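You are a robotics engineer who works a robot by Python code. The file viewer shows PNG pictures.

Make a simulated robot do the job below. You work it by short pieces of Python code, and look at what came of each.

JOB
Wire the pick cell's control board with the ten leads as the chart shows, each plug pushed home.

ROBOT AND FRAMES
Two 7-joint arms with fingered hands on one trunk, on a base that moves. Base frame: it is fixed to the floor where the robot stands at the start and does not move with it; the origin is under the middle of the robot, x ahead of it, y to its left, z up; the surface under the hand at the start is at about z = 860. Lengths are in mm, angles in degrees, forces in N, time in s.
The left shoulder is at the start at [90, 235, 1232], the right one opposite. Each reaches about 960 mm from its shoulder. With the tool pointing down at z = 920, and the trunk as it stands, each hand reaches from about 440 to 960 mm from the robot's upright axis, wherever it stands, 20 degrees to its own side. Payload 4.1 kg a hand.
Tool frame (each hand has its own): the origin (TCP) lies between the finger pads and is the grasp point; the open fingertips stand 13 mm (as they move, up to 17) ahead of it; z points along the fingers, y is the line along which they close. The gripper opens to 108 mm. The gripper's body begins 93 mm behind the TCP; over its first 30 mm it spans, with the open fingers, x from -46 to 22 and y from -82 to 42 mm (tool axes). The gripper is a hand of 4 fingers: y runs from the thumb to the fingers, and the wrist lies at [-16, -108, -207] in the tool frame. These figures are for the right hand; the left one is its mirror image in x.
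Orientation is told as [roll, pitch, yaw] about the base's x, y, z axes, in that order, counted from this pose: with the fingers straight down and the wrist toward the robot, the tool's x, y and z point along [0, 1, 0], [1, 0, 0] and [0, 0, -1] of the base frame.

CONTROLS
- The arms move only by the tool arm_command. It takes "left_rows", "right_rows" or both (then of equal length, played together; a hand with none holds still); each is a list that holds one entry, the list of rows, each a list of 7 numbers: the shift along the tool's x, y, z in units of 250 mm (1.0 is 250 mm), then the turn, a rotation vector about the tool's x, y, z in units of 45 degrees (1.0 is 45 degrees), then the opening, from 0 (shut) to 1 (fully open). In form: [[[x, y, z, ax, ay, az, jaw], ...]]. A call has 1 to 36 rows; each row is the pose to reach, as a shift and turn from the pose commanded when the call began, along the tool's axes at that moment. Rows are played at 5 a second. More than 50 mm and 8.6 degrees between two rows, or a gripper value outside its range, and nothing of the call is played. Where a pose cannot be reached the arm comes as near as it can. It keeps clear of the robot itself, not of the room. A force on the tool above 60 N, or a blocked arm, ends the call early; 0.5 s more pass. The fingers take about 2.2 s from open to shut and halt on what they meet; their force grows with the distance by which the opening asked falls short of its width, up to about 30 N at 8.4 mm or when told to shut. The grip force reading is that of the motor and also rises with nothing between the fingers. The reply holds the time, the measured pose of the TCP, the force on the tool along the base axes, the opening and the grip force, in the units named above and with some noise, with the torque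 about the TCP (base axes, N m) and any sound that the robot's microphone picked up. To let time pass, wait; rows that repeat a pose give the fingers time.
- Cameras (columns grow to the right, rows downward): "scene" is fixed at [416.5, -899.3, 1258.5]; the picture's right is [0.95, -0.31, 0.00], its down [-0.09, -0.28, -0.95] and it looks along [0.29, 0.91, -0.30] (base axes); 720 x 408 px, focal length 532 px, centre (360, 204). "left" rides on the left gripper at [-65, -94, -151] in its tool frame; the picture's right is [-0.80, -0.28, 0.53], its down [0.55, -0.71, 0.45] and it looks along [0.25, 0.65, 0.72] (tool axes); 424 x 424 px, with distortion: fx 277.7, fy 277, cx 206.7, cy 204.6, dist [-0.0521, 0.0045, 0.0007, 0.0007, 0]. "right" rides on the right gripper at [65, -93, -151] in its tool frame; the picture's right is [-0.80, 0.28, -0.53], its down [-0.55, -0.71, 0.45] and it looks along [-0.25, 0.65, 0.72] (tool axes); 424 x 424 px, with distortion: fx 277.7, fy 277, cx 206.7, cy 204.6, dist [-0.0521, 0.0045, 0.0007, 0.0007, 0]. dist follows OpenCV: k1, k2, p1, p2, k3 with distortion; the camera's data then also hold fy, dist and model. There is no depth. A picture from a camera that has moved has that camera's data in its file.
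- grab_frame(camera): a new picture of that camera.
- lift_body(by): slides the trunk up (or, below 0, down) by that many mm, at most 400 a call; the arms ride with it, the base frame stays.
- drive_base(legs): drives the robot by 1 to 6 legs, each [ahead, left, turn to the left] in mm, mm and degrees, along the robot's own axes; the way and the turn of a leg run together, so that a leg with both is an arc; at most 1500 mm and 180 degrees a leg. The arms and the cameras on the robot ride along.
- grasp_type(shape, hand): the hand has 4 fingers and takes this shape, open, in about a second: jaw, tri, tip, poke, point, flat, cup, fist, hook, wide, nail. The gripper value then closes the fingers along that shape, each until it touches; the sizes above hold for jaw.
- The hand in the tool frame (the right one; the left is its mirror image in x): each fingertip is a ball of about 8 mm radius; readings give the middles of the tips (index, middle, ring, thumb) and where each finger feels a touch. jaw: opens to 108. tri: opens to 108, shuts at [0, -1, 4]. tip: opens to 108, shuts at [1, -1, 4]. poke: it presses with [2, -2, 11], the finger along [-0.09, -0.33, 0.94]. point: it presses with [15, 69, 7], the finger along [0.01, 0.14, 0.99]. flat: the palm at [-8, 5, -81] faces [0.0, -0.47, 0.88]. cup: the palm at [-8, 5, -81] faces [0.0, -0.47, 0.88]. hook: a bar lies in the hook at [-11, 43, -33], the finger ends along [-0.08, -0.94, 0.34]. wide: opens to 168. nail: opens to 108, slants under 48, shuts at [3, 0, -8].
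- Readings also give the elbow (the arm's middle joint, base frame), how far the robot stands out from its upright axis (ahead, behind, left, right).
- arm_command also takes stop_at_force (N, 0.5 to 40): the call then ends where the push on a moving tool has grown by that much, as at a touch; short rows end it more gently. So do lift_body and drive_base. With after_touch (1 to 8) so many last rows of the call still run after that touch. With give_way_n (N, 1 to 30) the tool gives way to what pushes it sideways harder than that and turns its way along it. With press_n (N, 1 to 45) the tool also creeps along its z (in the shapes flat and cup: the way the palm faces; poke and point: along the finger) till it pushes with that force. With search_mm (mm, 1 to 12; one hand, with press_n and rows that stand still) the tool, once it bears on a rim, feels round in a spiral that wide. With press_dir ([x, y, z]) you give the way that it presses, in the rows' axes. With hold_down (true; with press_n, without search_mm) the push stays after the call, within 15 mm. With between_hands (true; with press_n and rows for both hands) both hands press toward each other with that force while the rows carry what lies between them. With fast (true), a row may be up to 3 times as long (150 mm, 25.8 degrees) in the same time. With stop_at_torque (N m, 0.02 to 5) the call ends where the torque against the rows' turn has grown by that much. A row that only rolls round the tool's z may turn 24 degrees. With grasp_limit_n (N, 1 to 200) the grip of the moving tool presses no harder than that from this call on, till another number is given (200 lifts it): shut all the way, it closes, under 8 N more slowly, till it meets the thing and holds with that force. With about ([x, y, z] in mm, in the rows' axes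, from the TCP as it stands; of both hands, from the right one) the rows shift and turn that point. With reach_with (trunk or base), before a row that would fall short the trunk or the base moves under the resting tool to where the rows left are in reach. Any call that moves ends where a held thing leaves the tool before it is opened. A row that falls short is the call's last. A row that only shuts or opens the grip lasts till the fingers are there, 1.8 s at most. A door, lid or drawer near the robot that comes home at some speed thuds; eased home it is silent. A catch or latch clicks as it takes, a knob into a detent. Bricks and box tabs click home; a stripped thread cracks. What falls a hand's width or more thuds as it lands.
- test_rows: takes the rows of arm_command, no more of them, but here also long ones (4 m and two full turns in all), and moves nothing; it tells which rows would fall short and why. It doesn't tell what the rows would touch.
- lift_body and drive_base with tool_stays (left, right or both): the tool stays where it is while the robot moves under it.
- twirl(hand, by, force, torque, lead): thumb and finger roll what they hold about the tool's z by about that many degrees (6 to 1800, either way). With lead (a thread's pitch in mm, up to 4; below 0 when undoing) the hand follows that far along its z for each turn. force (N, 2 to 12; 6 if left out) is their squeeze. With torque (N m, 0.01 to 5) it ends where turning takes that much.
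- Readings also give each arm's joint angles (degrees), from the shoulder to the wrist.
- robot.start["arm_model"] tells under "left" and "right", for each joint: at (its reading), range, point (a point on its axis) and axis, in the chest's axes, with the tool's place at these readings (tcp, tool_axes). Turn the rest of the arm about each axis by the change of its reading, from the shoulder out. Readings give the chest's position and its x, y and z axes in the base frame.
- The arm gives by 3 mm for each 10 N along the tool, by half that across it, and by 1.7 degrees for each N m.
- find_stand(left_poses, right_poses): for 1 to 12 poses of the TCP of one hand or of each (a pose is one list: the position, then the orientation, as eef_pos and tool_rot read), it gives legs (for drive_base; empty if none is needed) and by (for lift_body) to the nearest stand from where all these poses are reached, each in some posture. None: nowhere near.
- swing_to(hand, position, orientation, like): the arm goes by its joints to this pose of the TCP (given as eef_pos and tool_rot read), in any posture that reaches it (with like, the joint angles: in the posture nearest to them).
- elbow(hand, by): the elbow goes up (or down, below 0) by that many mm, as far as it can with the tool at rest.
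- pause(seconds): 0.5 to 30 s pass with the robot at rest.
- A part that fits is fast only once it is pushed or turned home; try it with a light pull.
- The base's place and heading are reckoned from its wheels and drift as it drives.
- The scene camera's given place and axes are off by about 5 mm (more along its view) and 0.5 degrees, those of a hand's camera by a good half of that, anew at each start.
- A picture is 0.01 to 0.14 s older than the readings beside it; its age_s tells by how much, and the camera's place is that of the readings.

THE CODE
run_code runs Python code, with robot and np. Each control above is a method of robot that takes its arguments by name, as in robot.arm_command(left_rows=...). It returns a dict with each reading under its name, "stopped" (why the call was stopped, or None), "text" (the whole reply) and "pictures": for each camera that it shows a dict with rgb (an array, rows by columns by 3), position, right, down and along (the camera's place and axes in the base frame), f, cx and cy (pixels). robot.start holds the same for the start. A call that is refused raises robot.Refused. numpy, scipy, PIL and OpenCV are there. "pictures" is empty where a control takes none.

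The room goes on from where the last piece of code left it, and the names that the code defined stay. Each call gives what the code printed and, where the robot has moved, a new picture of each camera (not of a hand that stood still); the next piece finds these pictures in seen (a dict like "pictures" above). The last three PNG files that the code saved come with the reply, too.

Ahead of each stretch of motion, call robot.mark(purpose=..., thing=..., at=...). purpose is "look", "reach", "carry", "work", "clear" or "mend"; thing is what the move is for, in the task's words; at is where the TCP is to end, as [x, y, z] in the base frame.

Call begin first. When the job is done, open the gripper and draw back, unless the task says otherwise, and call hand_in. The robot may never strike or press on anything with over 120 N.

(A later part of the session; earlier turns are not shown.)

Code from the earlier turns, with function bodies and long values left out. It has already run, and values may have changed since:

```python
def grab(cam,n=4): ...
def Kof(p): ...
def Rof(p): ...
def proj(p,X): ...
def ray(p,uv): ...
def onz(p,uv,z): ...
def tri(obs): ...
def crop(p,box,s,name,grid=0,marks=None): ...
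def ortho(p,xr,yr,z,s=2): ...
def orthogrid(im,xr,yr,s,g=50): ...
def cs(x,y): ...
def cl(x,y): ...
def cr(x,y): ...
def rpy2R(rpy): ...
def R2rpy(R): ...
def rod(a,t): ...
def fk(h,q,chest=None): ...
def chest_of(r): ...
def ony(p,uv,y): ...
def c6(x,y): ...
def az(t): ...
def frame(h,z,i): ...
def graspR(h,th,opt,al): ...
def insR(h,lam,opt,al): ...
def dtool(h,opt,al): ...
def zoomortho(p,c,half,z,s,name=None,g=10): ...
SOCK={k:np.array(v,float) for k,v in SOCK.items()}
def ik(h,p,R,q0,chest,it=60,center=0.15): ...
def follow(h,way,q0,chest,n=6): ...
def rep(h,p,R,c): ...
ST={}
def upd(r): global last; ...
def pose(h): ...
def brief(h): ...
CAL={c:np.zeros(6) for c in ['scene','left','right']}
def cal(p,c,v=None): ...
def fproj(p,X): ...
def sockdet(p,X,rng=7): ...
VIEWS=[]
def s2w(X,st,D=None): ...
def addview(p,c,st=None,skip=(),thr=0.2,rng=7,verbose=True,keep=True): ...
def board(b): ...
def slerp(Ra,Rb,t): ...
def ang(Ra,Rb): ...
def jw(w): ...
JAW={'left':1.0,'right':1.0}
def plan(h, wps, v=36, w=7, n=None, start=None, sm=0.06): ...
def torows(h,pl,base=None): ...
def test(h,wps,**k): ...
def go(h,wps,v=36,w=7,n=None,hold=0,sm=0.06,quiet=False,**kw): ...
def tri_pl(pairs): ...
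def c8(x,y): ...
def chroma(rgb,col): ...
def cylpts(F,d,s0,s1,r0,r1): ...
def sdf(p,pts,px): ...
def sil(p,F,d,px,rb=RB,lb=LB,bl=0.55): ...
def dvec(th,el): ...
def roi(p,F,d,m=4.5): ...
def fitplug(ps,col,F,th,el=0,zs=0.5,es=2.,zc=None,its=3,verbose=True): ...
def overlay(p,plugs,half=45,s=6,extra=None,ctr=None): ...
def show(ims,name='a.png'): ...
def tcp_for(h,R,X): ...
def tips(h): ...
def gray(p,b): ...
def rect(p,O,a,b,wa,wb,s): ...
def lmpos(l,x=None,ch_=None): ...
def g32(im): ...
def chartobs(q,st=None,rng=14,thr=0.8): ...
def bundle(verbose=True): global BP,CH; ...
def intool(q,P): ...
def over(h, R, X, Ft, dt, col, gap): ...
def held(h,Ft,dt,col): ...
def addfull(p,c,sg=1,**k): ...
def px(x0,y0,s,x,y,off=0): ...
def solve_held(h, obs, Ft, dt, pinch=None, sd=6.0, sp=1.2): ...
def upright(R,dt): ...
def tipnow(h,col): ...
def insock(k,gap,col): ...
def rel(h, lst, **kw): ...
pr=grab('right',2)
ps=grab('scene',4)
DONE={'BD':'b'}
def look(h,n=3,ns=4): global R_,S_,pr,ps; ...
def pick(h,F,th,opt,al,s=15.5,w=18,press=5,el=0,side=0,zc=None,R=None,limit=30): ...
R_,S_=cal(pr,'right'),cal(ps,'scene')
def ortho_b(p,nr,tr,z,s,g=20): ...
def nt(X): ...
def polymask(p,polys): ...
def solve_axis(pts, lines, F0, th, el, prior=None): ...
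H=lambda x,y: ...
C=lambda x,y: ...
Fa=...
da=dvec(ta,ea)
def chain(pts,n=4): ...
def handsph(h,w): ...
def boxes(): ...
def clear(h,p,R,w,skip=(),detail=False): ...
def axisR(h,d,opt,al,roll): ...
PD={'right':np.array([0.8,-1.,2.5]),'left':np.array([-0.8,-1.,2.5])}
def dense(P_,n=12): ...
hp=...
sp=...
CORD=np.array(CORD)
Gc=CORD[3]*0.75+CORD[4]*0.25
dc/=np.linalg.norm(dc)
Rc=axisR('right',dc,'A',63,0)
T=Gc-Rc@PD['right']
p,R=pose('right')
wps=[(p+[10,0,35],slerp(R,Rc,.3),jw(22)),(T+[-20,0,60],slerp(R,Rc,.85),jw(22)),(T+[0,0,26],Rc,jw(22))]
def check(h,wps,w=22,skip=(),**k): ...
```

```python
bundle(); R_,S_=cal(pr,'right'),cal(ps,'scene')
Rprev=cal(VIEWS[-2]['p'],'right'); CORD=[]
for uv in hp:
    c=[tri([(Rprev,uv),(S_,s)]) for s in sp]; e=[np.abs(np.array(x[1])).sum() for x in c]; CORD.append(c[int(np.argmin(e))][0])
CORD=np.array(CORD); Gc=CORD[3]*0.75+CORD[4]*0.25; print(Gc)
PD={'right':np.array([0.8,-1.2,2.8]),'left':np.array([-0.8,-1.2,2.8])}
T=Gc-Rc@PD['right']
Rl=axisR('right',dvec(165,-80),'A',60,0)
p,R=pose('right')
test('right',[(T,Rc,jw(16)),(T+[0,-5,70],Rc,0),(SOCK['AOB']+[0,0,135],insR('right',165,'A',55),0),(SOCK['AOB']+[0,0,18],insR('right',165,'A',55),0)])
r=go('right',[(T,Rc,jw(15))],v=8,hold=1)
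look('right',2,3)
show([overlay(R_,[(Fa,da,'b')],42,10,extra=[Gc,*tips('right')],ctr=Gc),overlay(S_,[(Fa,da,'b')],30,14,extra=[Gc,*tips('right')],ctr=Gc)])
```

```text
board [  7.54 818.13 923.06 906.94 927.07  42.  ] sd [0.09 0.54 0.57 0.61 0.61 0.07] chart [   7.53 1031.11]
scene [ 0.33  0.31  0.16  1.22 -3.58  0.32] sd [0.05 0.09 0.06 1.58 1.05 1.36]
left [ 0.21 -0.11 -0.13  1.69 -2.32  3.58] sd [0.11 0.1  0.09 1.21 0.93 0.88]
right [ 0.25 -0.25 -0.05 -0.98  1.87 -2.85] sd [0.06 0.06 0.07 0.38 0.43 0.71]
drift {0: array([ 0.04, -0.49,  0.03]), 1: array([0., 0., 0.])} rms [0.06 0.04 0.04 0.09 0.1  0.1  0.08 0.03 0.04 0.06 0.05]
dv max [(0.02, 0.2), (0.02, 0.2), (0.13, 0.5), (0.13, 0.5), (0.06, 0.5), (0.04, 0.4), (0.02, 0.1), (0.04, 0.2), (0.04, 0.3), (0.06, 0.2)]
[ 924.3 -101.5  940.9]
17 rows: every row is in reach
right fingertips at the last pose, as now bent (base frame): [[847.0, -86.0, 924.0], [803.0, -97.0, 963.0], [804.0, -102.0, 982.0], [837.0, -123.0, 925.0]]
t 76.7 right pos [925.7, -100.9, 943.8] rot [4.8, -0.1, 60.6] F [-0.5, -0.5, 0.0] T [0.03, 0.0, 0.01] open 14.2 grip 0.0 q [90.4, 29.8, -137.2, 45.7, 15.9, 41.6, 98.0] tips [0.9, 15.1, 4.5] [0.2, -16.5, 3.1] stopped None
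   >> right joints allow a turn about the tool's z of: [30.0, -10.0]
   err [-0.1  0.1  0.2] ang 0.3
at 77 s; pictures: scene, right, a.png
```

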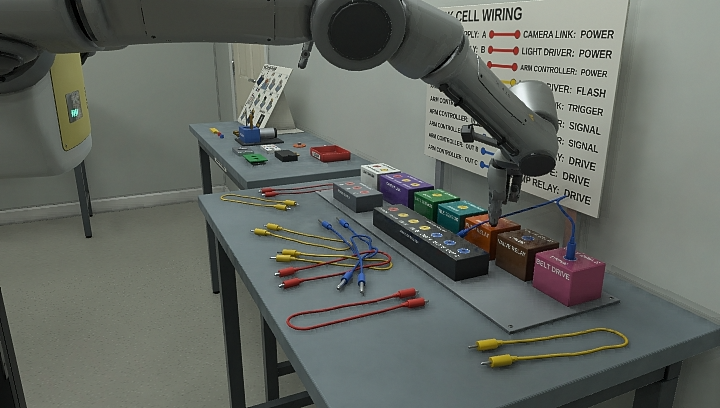

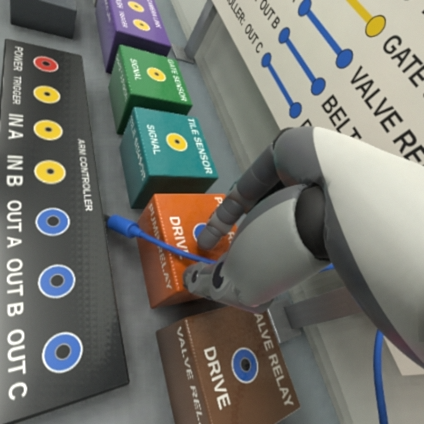

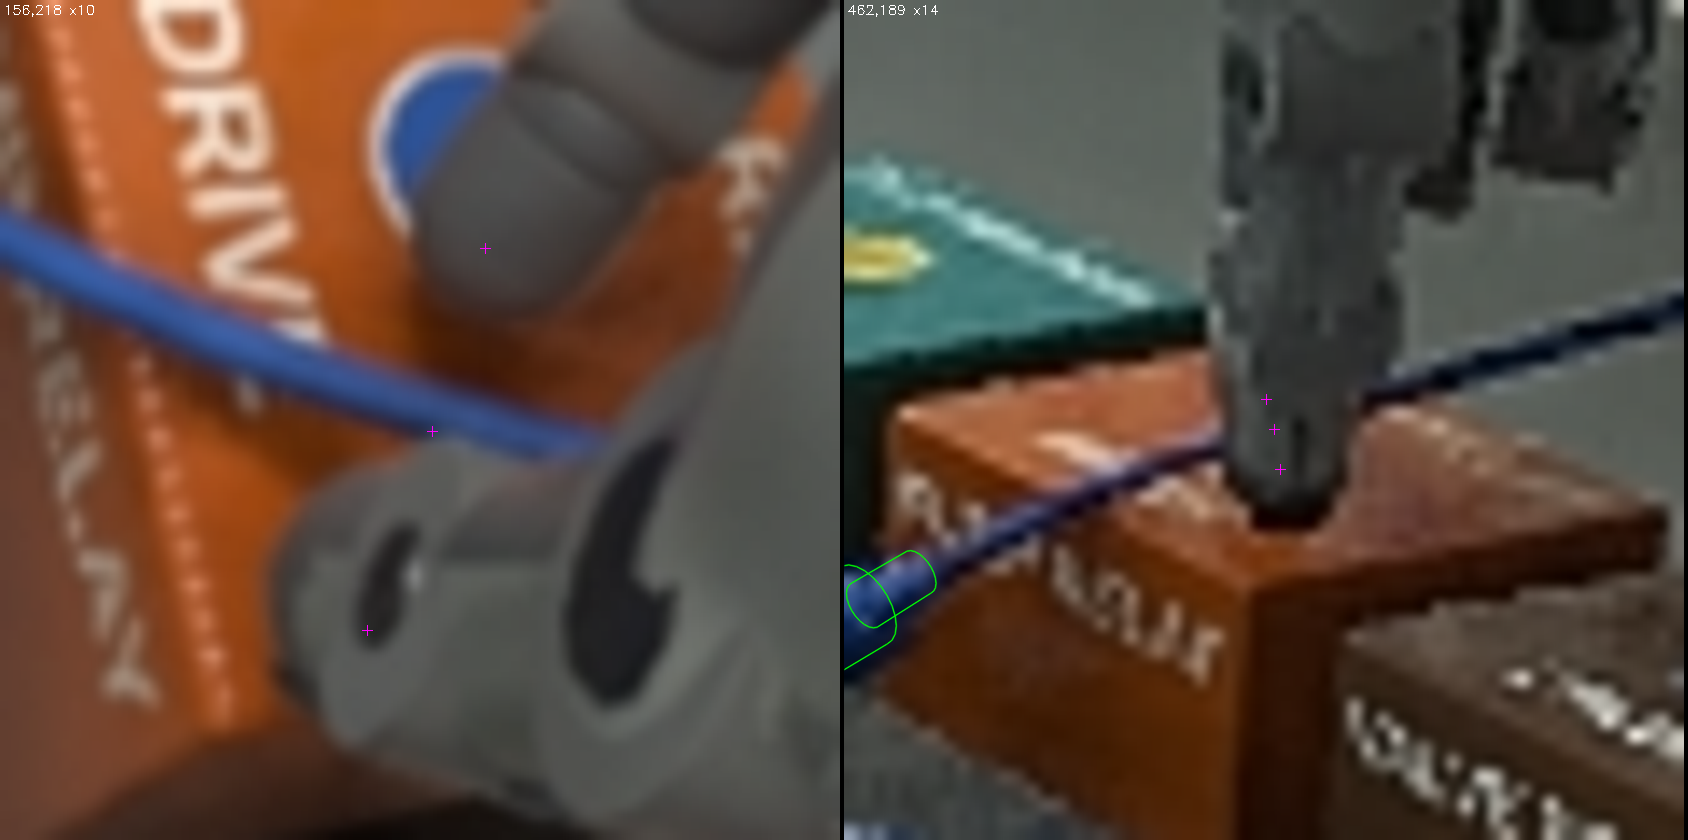

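```python
r=upd(robot.arm_command(right_rows=[[[0,0,0,0,0,0,0.]]*2],grasp_limit_n=8)); JAW['right']=0; brief('right')
p,R=pose('right')
r=go('right',[(p+[2,-3,30],R,0)],v=10)
look('right',2,3)
show([overlay(R_,[(Fa,da,'b')],80,5,extra=[*tips('right')],ctr=Gc),overlay(S_,[(Fa,da,'b')],40,10,extra=[*tips('right')],ctr=Gc)])
```

```text
t 78.0 right pos [925.7, -100.9, 943.9] rot [4.9, 0.0, 60.5] F [-0.6, -0.1, 0.6] T [-0.02, 0.01, 0.0] open 0.0 grip 8.0 q [90.4, 29.8, -137.2, 45.7, 15.9, 41.6, 98.0] tips [1.8, 7.3, 5.2] [1.3, -7.9, 4.1] stopped None
   >> right joints allow a turn about the tool's z of: [30.0, -10.0]
t 79.9 right pos [928.1, -104.0, 974.2] rot [4.9, 0.0, 60.5] F [0.1, -0.1, 0.1] T [0.03, -0.02, 0.02] open 0.0 grip 8.5 q [90.3, 32.8, -128.6, 44.6, 2.9, 44.0, 105.4] tips [0.7, 6.0, 4.5] [0.9, -9.1, 4.4] stopped None
   >> right joints allow a turn about the tool's z of: [40.0, -10.0]
   err [ 0.4 -0.1  0.3] ang 0.0
at 80 s; pictures: scene, right, a.png
```

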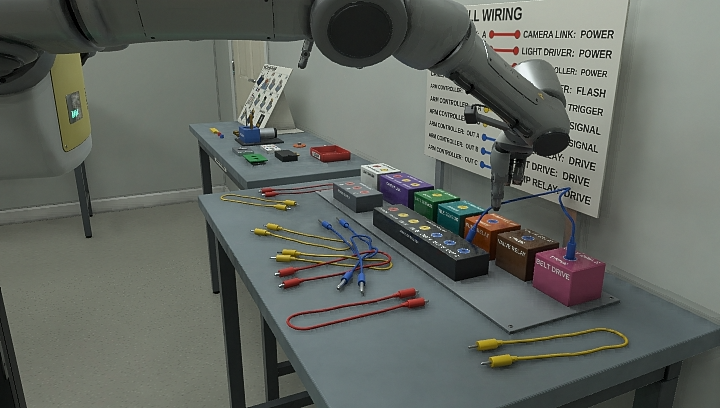

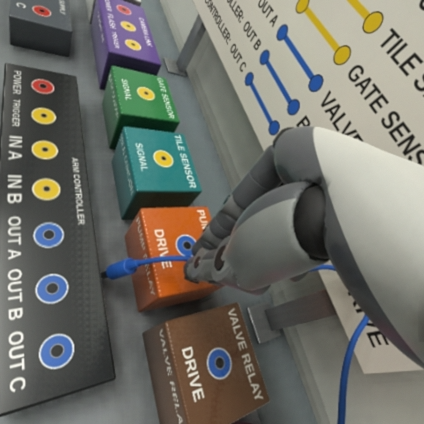

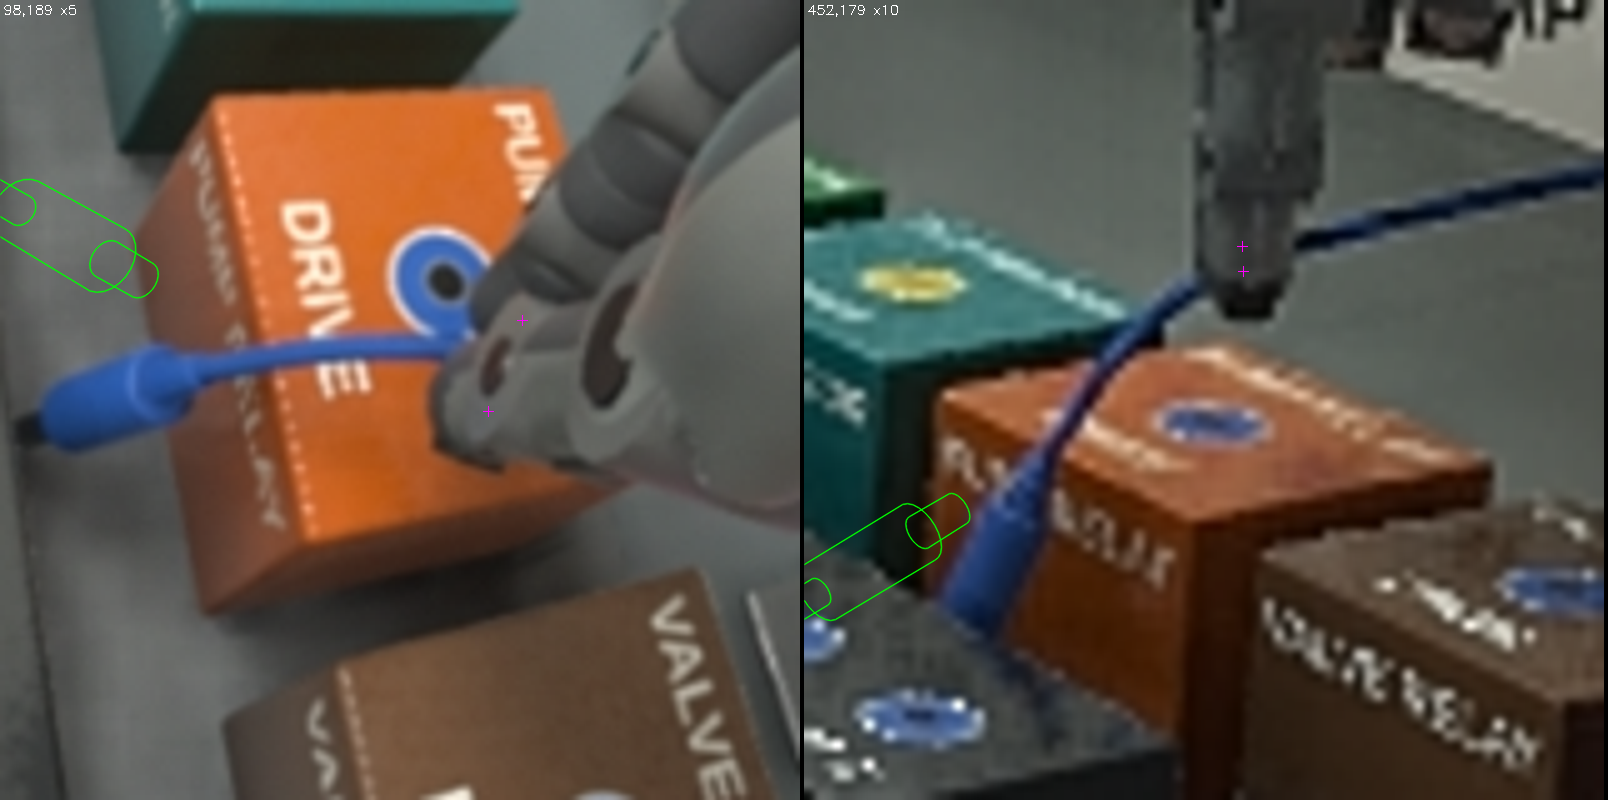

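```python
p,R=pose('right'); Ri=insR('right',155,'A',50)
T=SOCK['AOB']+[0,0,134]-az(155)*8
wps=[(p+[-2,0,58],slerp(R,Ri,.35),0),(T+[20,0,8],slerp(R,Ri,.85),0),(T,Ri,0)]
check('right',wps,v=14,w=4)
robot.mark(purpose='carry',thing='blue lead, second plug (by its cord), to OUT B',at=list(T))
r=go('right',wps,v=14,w=4,hold=2); print(ST['right_elbow'])
look('right'); addfull(pr,'right',skip=DONE)
show([overlay(R_,insock('AOB',45,'b'),70,6,extra=[SOCK['AOB']]),overlay(S_,insock('AOB',45,'b'),42,10,extra=[SOCK['AOB']])])
```

```text
min clear (39.2, 'P', [1.0, -12.0, 2.0])
13 rows: every row is in reach
right fingertips at the last pose, as now bent (base frame): [[851.0, -102.0, 1037.0], [806.0, -91.0, 1089.0], [810.0, -95.0, 1108.0], [845.0, -116.0, 1037.0]]
t 84.2 right pos [846.4, -106.9, 1041.2] rot [-49.8, -0.2, 65.0] F [-0.1, 0.7, -0.4] T [0.02, -0.01, 0.01] open 0.0 grip 7.9 q [114.6, 40.3, -145.8, 108.3, -10.1, -39.9, 93.1] tips [0.7, 6.0, 4.5] [0.9, -9.1, 4.4] stopped None
   >> right joints allow a turn about the tool's z of: [120.0, -30.0]
   err [ 0.2 -0.2  0.3] ang 0.3
[553.2, -320.9, 1454.2]
right AT(-1.4,1.1|0.03) AIA(-1.5,0.9|0.02) AIB(-1.4,0.9|0.02) AOA(-1.5,0.7|0.02) AOB(-1.5,0.6|0.05) AOC(-1.5,0.5|0.04) CT(-1.5,1.2|0.08) GS(-1.4,1.0|0.08) TS(-1.5,0.9|0.05) PR(-1.4,0.7|0.06) VR(-1.1,0.6|0.10)
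chart pts 22
at 84 s; pictures: scene, right, a.png
```

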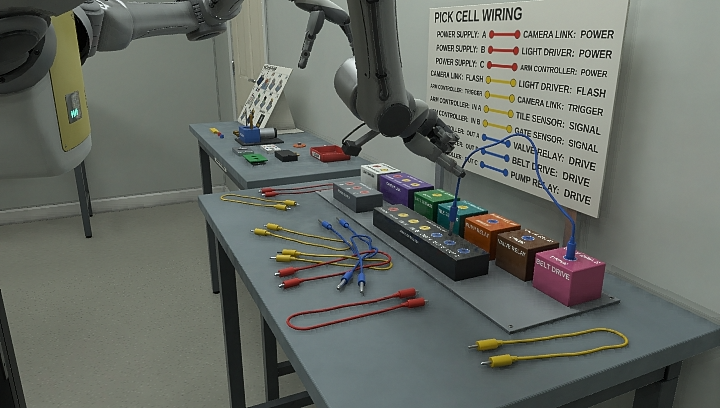

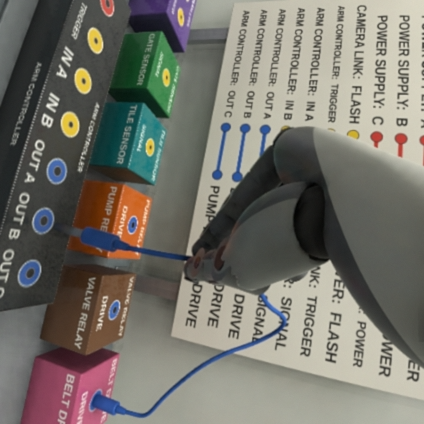

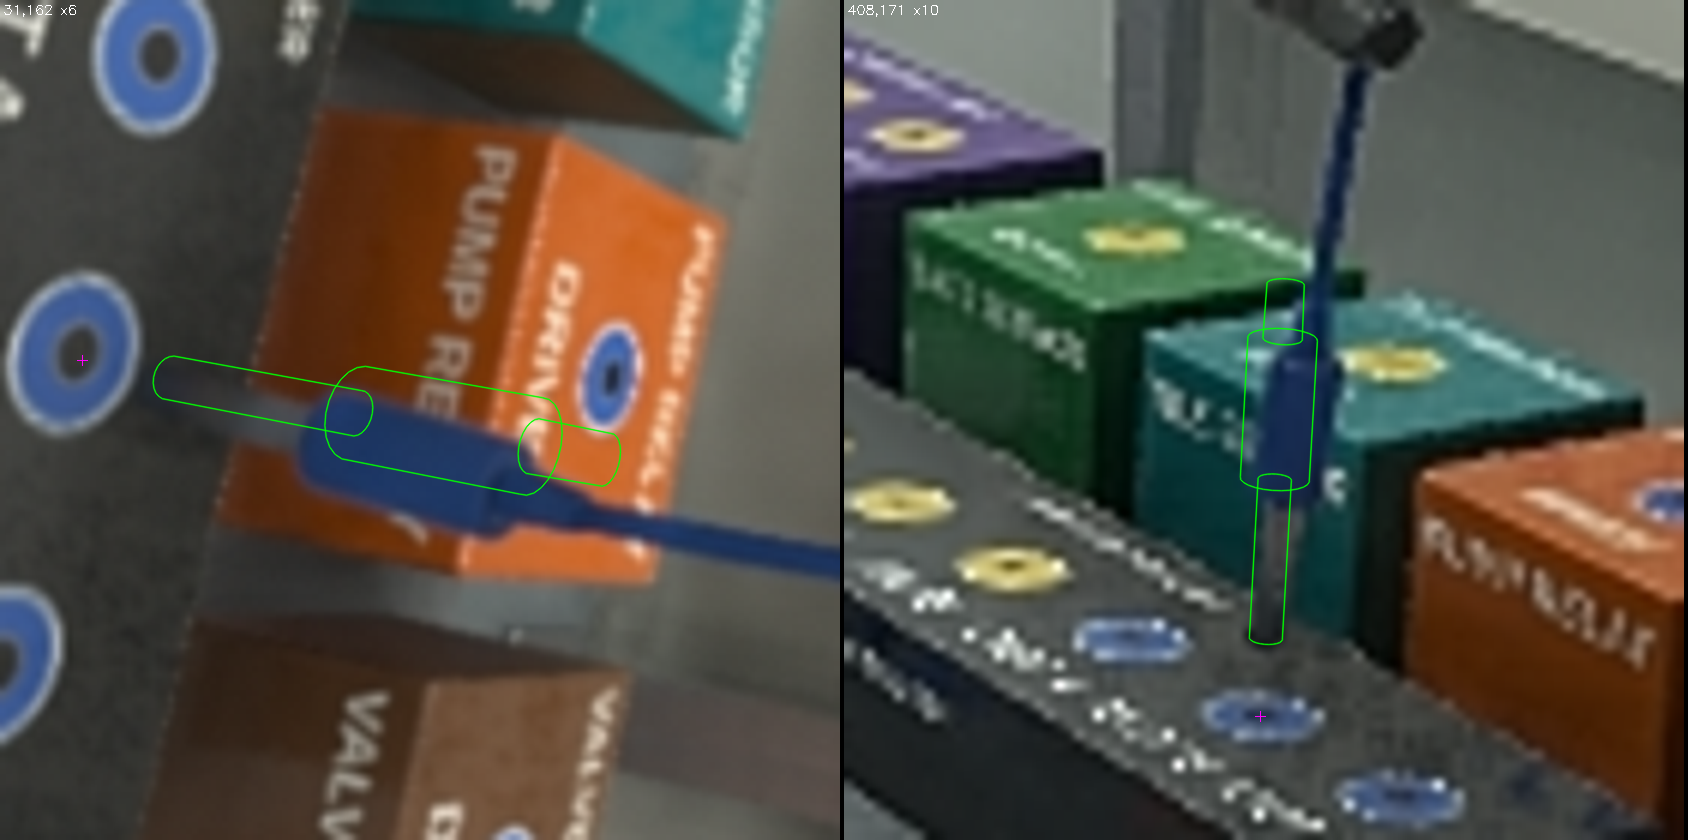

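```python
def chroma(rgb,col):
    I=rgb.astype(float); R,G,B=I[...,0],I[...,1],I[...,2]
    if col=='b': m=np.maximum(R,G); c=(B-m)/(B+m+10); lo,hi=0.02,0.26
    elif col=='r': c=(R-(G+B)/2)/(R+(G+B)/2+10); lo,hi=0.02,0.40
    else: c=(np.minimum(R,G)-B)/(np.minimum(R,G)+B+10); lo,hi=0.06,0.42
    return np.clip((c-lo)/(hi-lo),0,1)
def calv(v): return cal(v['p'],v['cam'],CAL[v['cam']]+v.get('dv',0))
bundle(); R_=calv(VIEWS[-1]); S_=cal(ps,'scene')
Fa,ta,ea=fitplug([R_,S_],'b',SOCK['AOB']+[0,-4,42],150,el=-86,zs=500,es=30); da=dvec(ta,ea)
print('d',da*100,'tip-socket',Fa+30*da-SOCK['AOB'])
show([overlay(R_,[(Fa,da,'b')],52,8,extra=[SOCK['AOB']],ctr=Fa),overlay(S_,[(Fa,da,'b')],30,14,extra=[SOCK['AOB']],ctr=Fa)])
```

```text
board [  7.6  817.77 922.74 906.53 926.58  42.01] sd [0.07 0.51 0.55 0.5  0.5  0.06] chart [   7.6  1030.84]
scene [ 0.34  0.38  0.15  2.18 -3.45 -0.07] sd [0.04 0.07 0.05 1.3  0.95 1.31]
left [ 0.28 -0.12 -0.1   1.87 -2.28  3.49] sd [0.1  0.09 0.08 1.06 0.86 0.81]
right [ 0.21 -0.22 -0.01 -1.04  2.35 -2.39] sd [0.06 0.05 0.05 0.35 0.36 0.61]
drift {0: array([ 0.06, -0.35,  0.02]), 1: array([0., 0., 0.])} rms [0.07 0.04 0.05 0.1  0.1  0.09 0.09 0.03 0.04 0.06 0.06 0.07]
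dv max [(0.02, 0.2), (0.02, 0.3), (0.13, 0.5), (0.13, 0.4), (0.09, 0.6), (0.03, 0.5), (0.05, 0.2), (0.04, 0.2), (0.02, 0.5), (0.06, 0.2), (0.04, 1.0)]
plug F [ 839.7 -107.8  949.1] th 94.7 el -85.3 dr [-0.5 -0.2] rms 0.11
d [ -0.7   8.2 -99.7] tip-socket [ 0.7 -2.  12.7]
at 84 s; pictures: a.png
```

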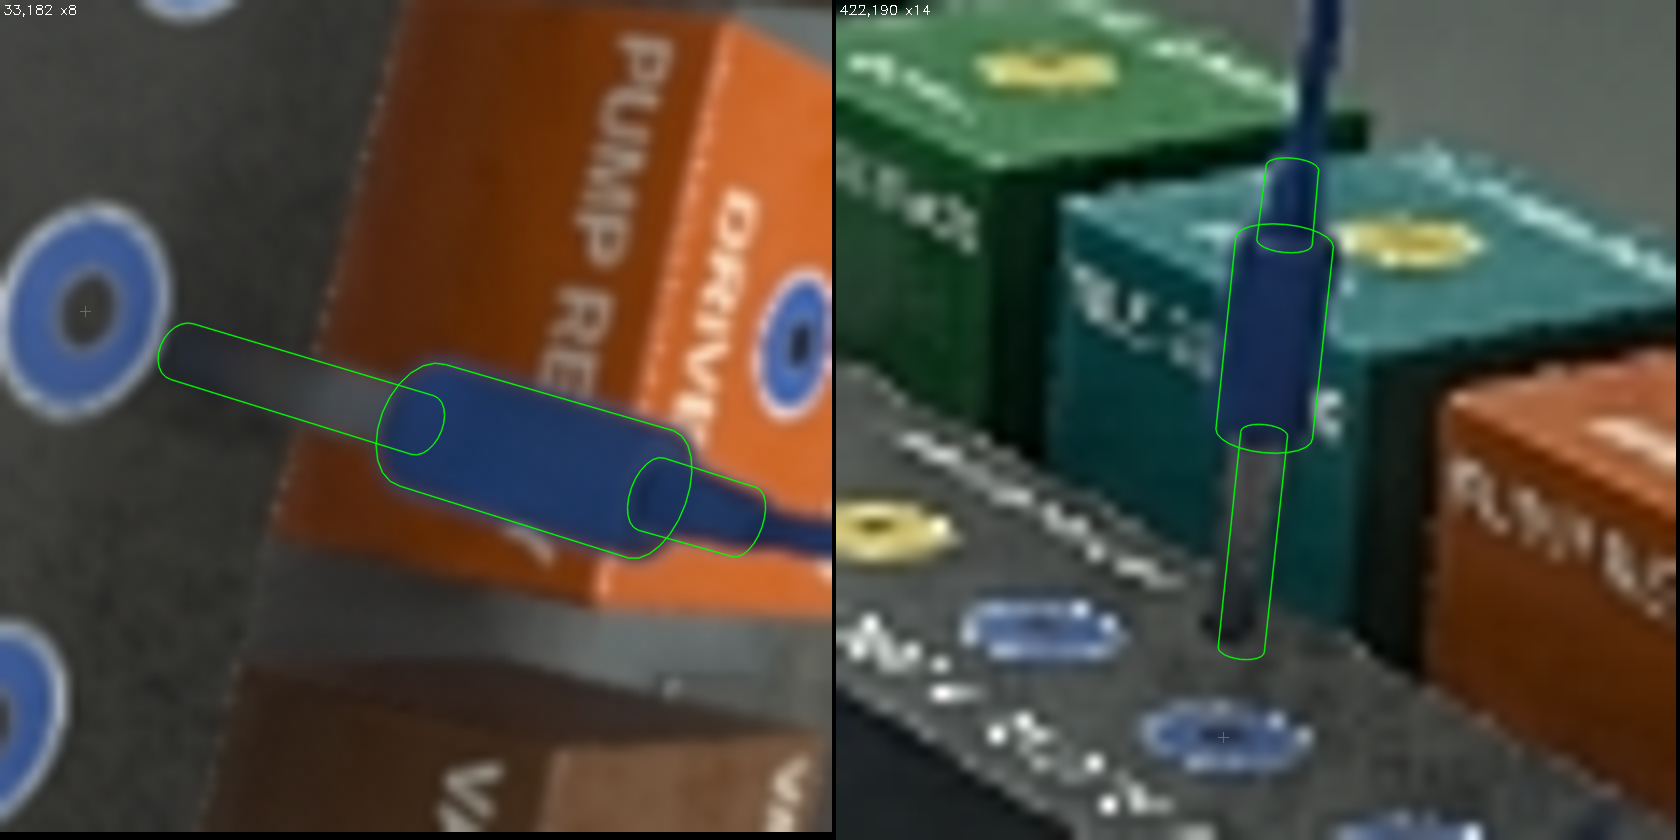

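```python
r=rel('right',[([0.7,1.2,-4],0),([1.3,2.3,-9],0),([1.3,2.3,-12.5],0),([1.3,2.3,-12.5],0)]); brief('right')
look('right'); 
Fa,ta,ea=fitplug([R_,S_],'b',Fa+[1.3,2.3,-12.5],ta,el=ea,zs=500,es=30); da=dvec(ta,ea)
print('d',da*100,'tip-socket',Fa+30*da-SOCK['AOB'])
def enh(im,g=0.6): return (255*(im/255.)**g).astype(np.uint8)
show([enh(overlay(R_,[(Fa,da,'b')],35,12,extra=[SOCK['AOB']],ctr=Fa+15*da)),enh(overlay(S_,[(Fa,da,'b')],25,17,extra=[SOCK['AOB']],ctr=Fa+8*da))])
```

```text
t 85.7 right pos [846.4, -104.1, 1028.0] rot [-49.8, -0.2, 65.0] F [0.5, -0.1, -0.1] T [-0.02, -0.01, 0.04] open 0.0 grip 8.2 q [110.4, 41.8, -141.6, 108.0, -8.2, -41.1, 87.3] tips [0.7, 6.0, 4.5] [0.9, -9.1, 4.4] stopped None
   >> right joints allow a turn about the tool's z of: [100.0, -30.0]
plug F [ 841.1 -105.4  937.7] th 85.5 el -85.9 dr [-0.4 -0. ] rms 0.12
d [  0.6   7.2 -99.7] tip-socket [2.5 0.1 1.2]
at 86 s; pictures: scene, right, a.png
```

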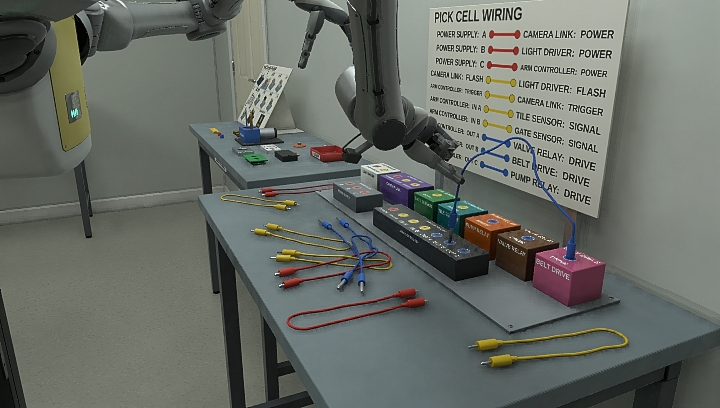

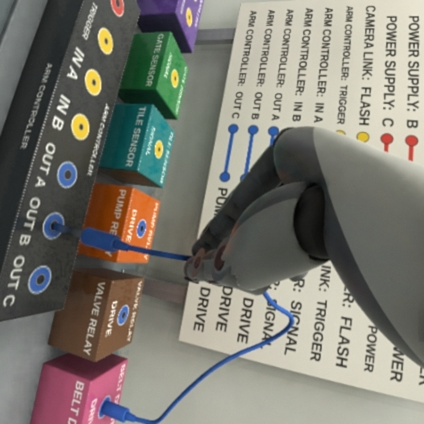

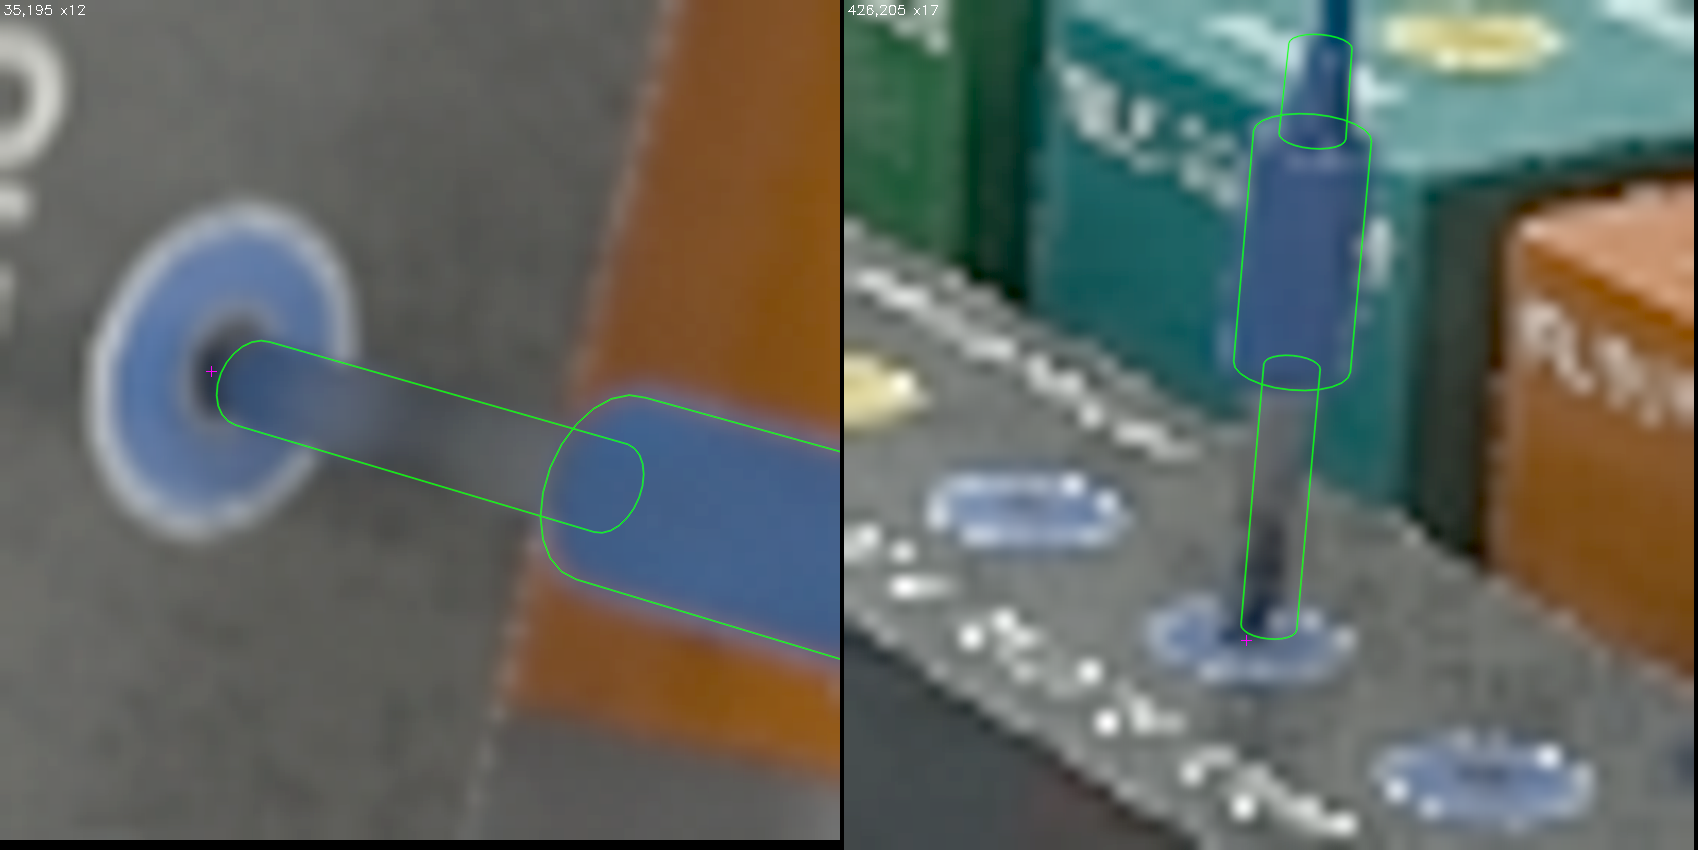

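```python
robot.mark(purpose='work',thing='lower blue plug into OUT B',at=list(pose('right')[0]+[-4,5,-15]))
r=rel('right',[([-0.8,0,-2],0),([-1,0,-5],0),([-2,2,-8],0),([-3,4,-11],0),([-4,5,-14],0),([-4,5,-15],0)]); brief('right')
look('right'); 
Fa,ta,ea=fitplug([R_,S_],'b',SOCK['AOB']+[0,0,19],ta,el=-88,zs=500,es=30); da=dvec(ta,ea)
print('d',da*100,'tip-socket',Fa+30*da-SOCK['AOB'])
show([enh(overlay(R_,[(Fa,da,'b')],35,12,extra=[SOCK['AOB']],ctr=Fa)),enh(overlay(S_,[(Fa,da,'b')],25,17,extra=[SOCK['AOB']],ctr=Fa))])
```

```text
t 87.5 right pos [844.0, -100.0, 1014.8] rot [-49.8, -0.2, 65.0] F [0.5, 0.9, 1.7] T [0.03, -0.05, -0.01] open 0.0 grip 7.9 q [103.0, 44.9, -132.8, 108.8, -4.4, -43.9, 75.9] tips [0.7, 6.0, 4.5] [0.9, -9.1, 4.4] stopped None
   >> right joints allow a turn about the tool's z of: [100.0, -40.0]
plug F [ 837.8 -104.3  925.5] th -161.6 el -94.9 dr [-0.2 -0.2] rms 0.13
d [  8.1   2.7 -99.6] tip-socket [  1.4  -0.2 -10.9]
at 88 s; pictures: scene, right, a.png
```

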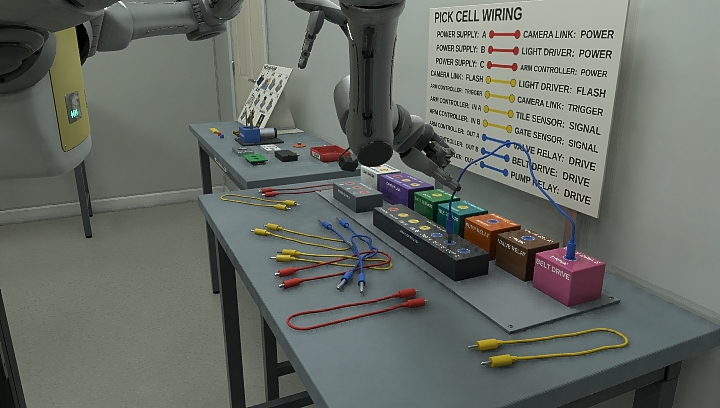

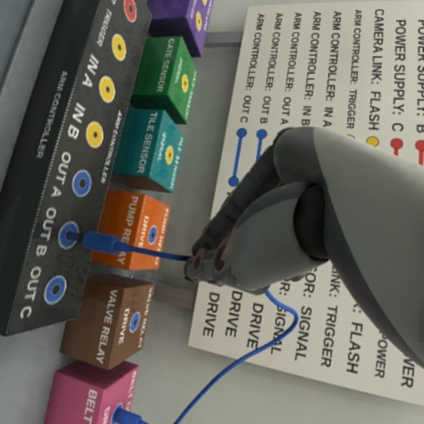

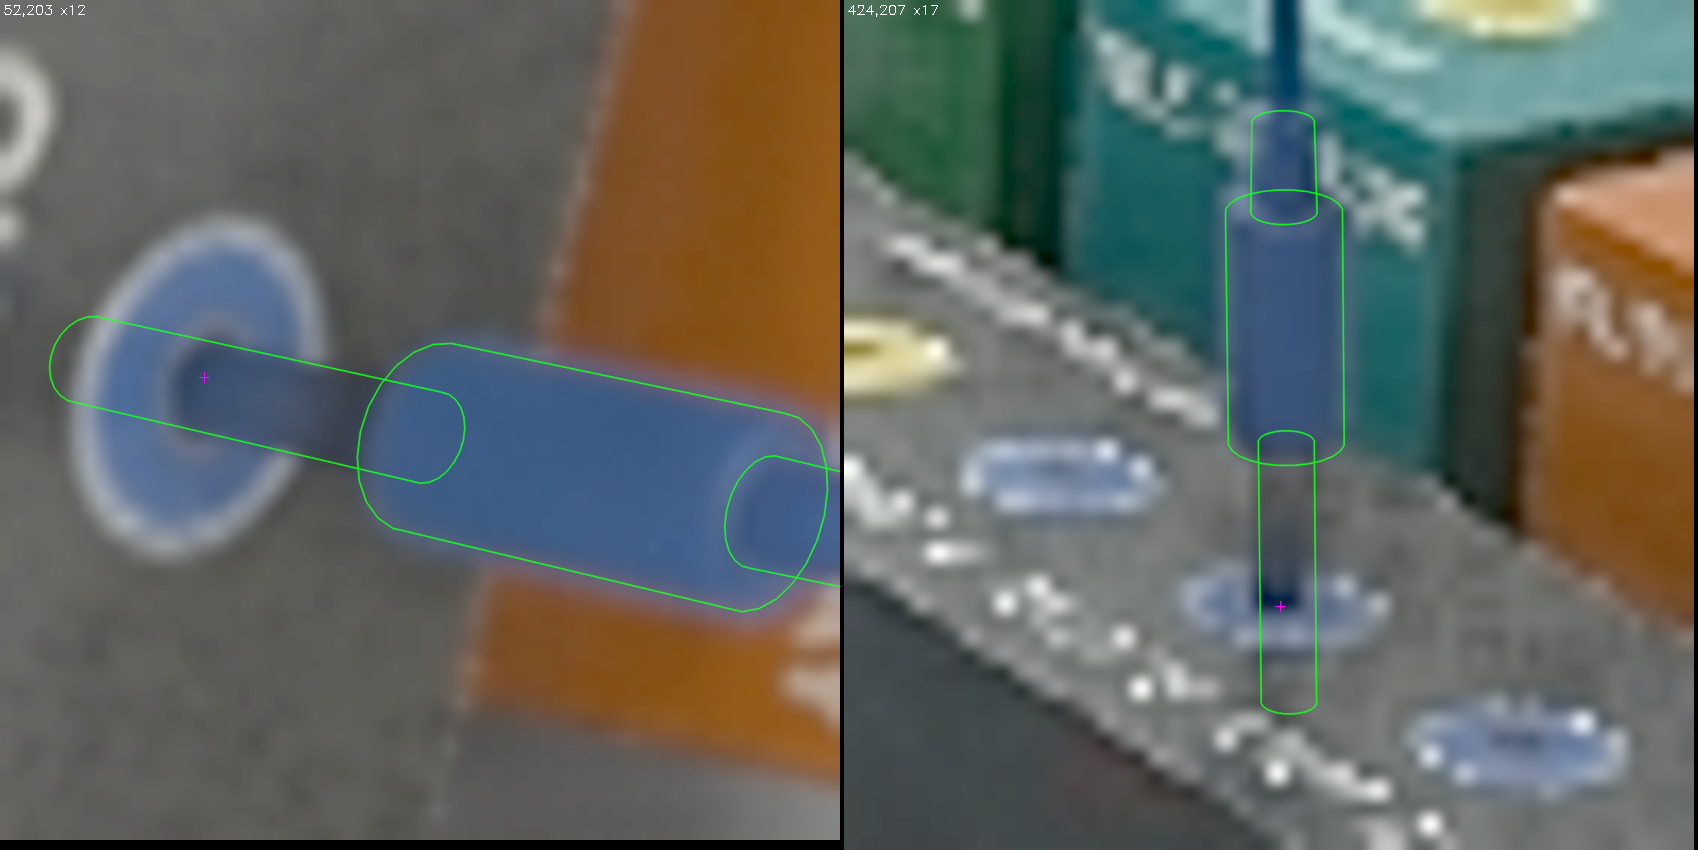

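```python
PD={'right':np.array([0.8,-1.2,3.0]),'left':np.array([-0.8,-1.2,3.0])}
p,R=pose('right'); Ri=insR('right',158,'A',56)
X=SOCK['AOB']+[0,0,19+18]; T=X-Ri@PD['right']
wps=[(p+[0,0,-2],R,jw(20)),(T+[0,0,30],Ri,jw(21)),(T,Ri,jw(21))]
check('right',wps+[(T-[0,0,20],Ri,0)],v=16,w=4)
robot.mark(purpose='reach',thing='body of the blue plug in OUT B',at=list(T))
r=go('right',wps,v=16,w=4,hold=1)
look('right',2,3); addfull(pr,'right',skip=list(DONE)+['AOB'])
Fa,ta,ea=fitplug([R_,S_],'b',SOCK['AOB']+[0,0,19],ta,el=-88,zs=500,es=30); da=dvec(ta,ea)
p,R=pose('right'); print('axis rel tool',R.T@(Fa-18*da-p))
show([enh(overlay(R_,[(Fa,da,'b')],42,10,extra=[SOCK['AOB'],*tips('right')],ctr=Fa)),enh(overlay(S_,[(Fa,da,'b')],25,17,extra=[SOCK['AOB'],*tips('right')],ctr=Fa))])
```

```text
min clear (7.6, 'ctrl', [1.0, -12.0, 2.0])
11 rows: every row is in reach
right fingertips at the last pose, as now bent (base frame): [[842.0, -96.0, 921.0], [792.0, -86.0, 967.0], [794.0, -89.0, 987.0], [837.0, -110.0, 921.0]]
t 90.3 right pos [835.2, -101.7, 943.9] rot [-56.1, 0.0, 67.7] F [0.7, -0.7, 0.4] T [0.0, -0.05, 0.01] open 18.4 grip 0.0 q [86.8, 44.0, -124.6, 104.1, -14.9, -51.2, 67.6] tips [1.1, 17.2, 4.1] [-1.4, -17.3, 2.5] stopped None
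   >> right joints allow a turn about the tool's z of: [190.0, -50.0]
   err [-2.2 -0.2 -2. ] ang 0.3
right AT(0.8,0.4|0.08) AIA(1.4,0.6|0.10) AIB(1.5,0.4|0.08) AOC(2.5,-0.6|0.16)
chart pts 8
plug F [ 842.1 -104.6  926.9] th -72.3 el -84.6 dr [-1.6 -6. ] rms 0.31
axis rel tool [-4.4  1.3  4.8]
at 90 s; pictures: scene, right, a.png
```

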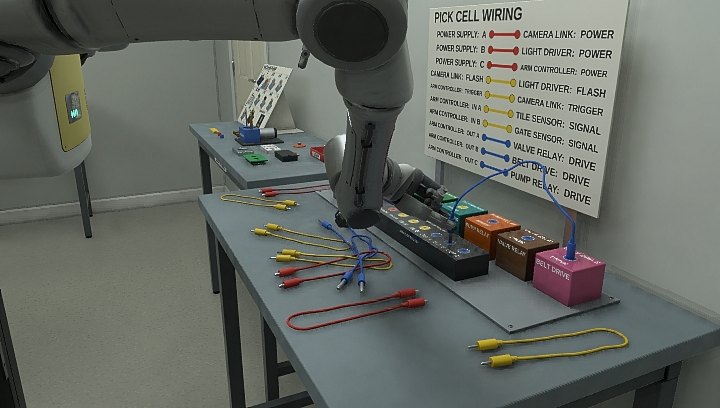

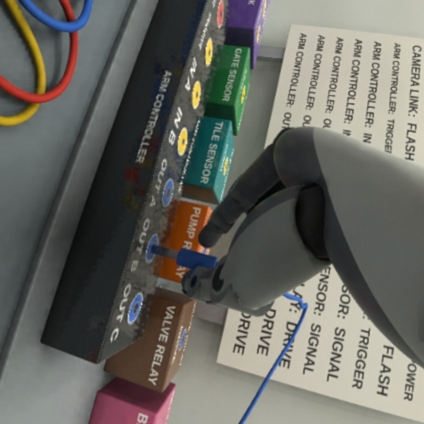

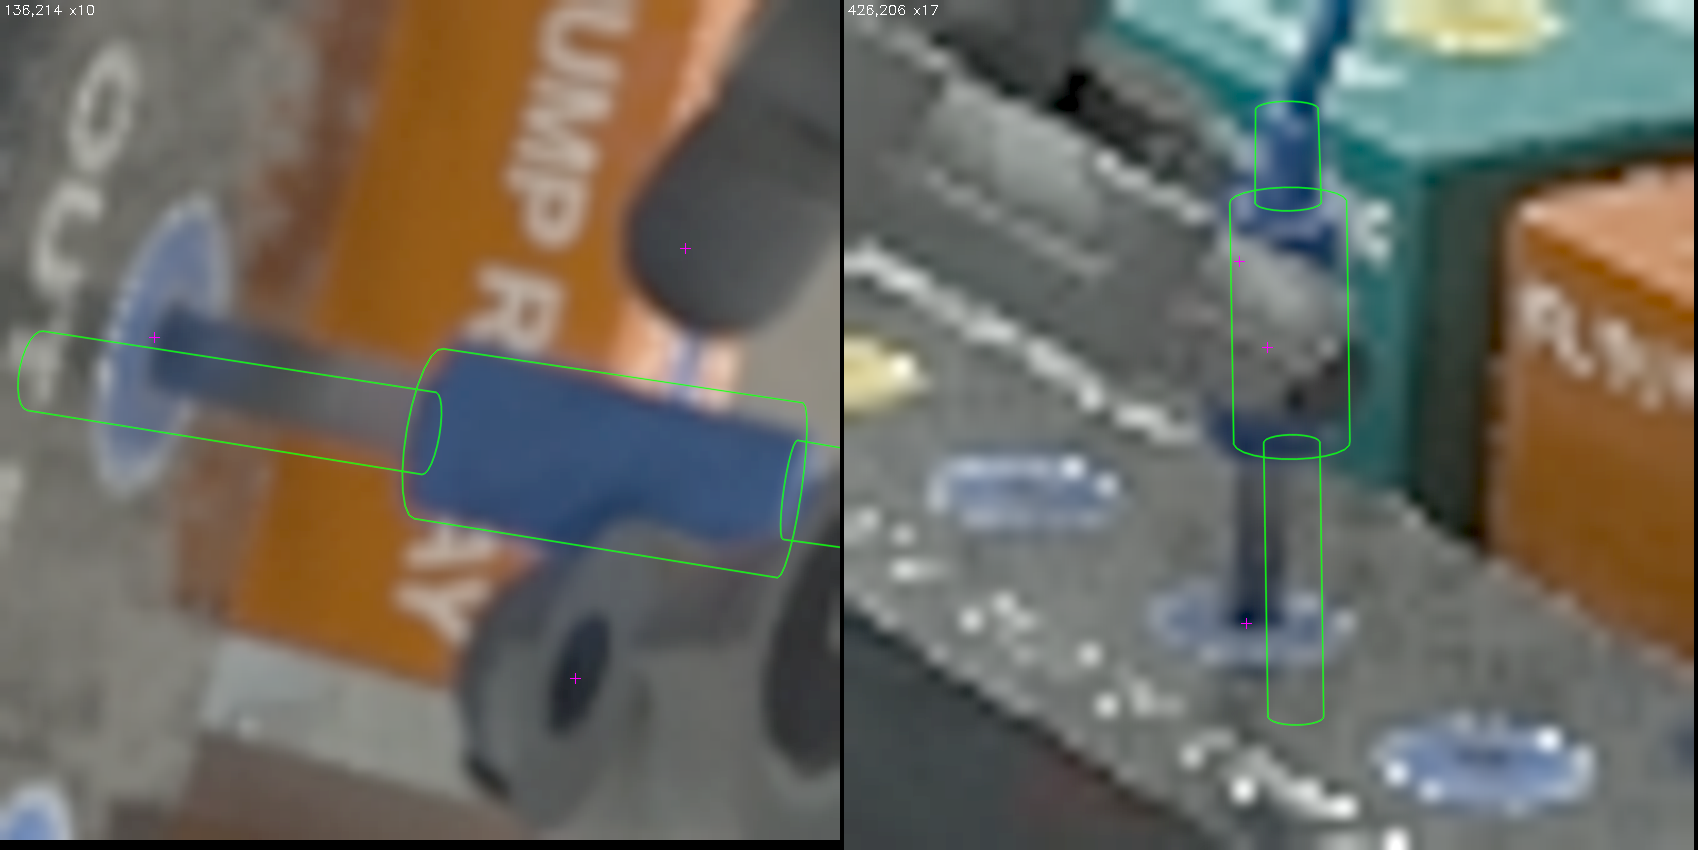

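```python
e=T-pose('right')[0]
r=rel('right',[(e,jw(21)),(e,jw(21)),(e,0),(e,0)],grasp_limit_n=30); brief('right'); z0=pose('right')[0][2]
robot.mark(purpose='work',thing='push blue plug home in OUT B',at=list(T-[0,0,19]))
r=rel('right',[([0,0,-g],0) for g in np.arange(1,9)*2.2],stop_at_force=11); brief('right'); print('moved',z0-pose('right')[0][2])
look('right',2,3); g=19-(z0-pose('right')[0][2])
show([enh(overlay(R_,insock('AOB',g,'b'),42,10,extra=[SOCK['AOB'],*tips('right')])),enh(overlay(S_,insock('AOB',g,'b'),25,17,extra=[SOCK['AOB'],*tips('right')]))])
```

```text
t 93.1 right pos [838.1, -100.7, 946.4] rot [-56.1, 0.0, 67.7] F [-1.6, -1.4, -0.3] T [-0.02, 0.03, 0.0] open 6.2 grip 29.9 q [87.1, 44.0, -124.5, 103.9, -14.5, -50.8, 67.4] tips [1.3, 10.4, 4.2] [1.3, -12.6, 3.2] stopped None
   >> right_touch: [[0.8, 5.8, 4.2], -, -, [0.3, -7.4, 3.3]]
   >> right joints allow a turn about the tool's z of: [190.0, -50.0]
t 94.8 right pos [839.5, -102.8, 941.8] rot [-56.3, 0.0, 67.6] F [-2.7, -1.4, 0.8] T [-0.01, 0.04, 0.03] open 6.1 grip 29.7 q [86.2, 43.8, -124.1, 103.3, -14.9, -51.0, 67.1] tips [1.3, 10.4, 4.2] [-0.6, -11.7, 3.8] stopped stopped in row 6 (right hand): the force on the tool changed by as much as was asked; the commanded pose now lies on the row's line, as far along as the tool got
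   >> right_touch: [[0.6, 5.9, 3.6], -, -, [0.5, -6.6, 2.9]]
   >> right joints allow a turn about the tool's z of: [190.0, -50.0]
   >> stopped in row 6 (right hand): the force on the tool changed by as much as was asked; the commanded pose now lies on the row's line, as far along as the tool got
moved 4.600000000000023
at 95 s; pictures: scene, right, a.png
```

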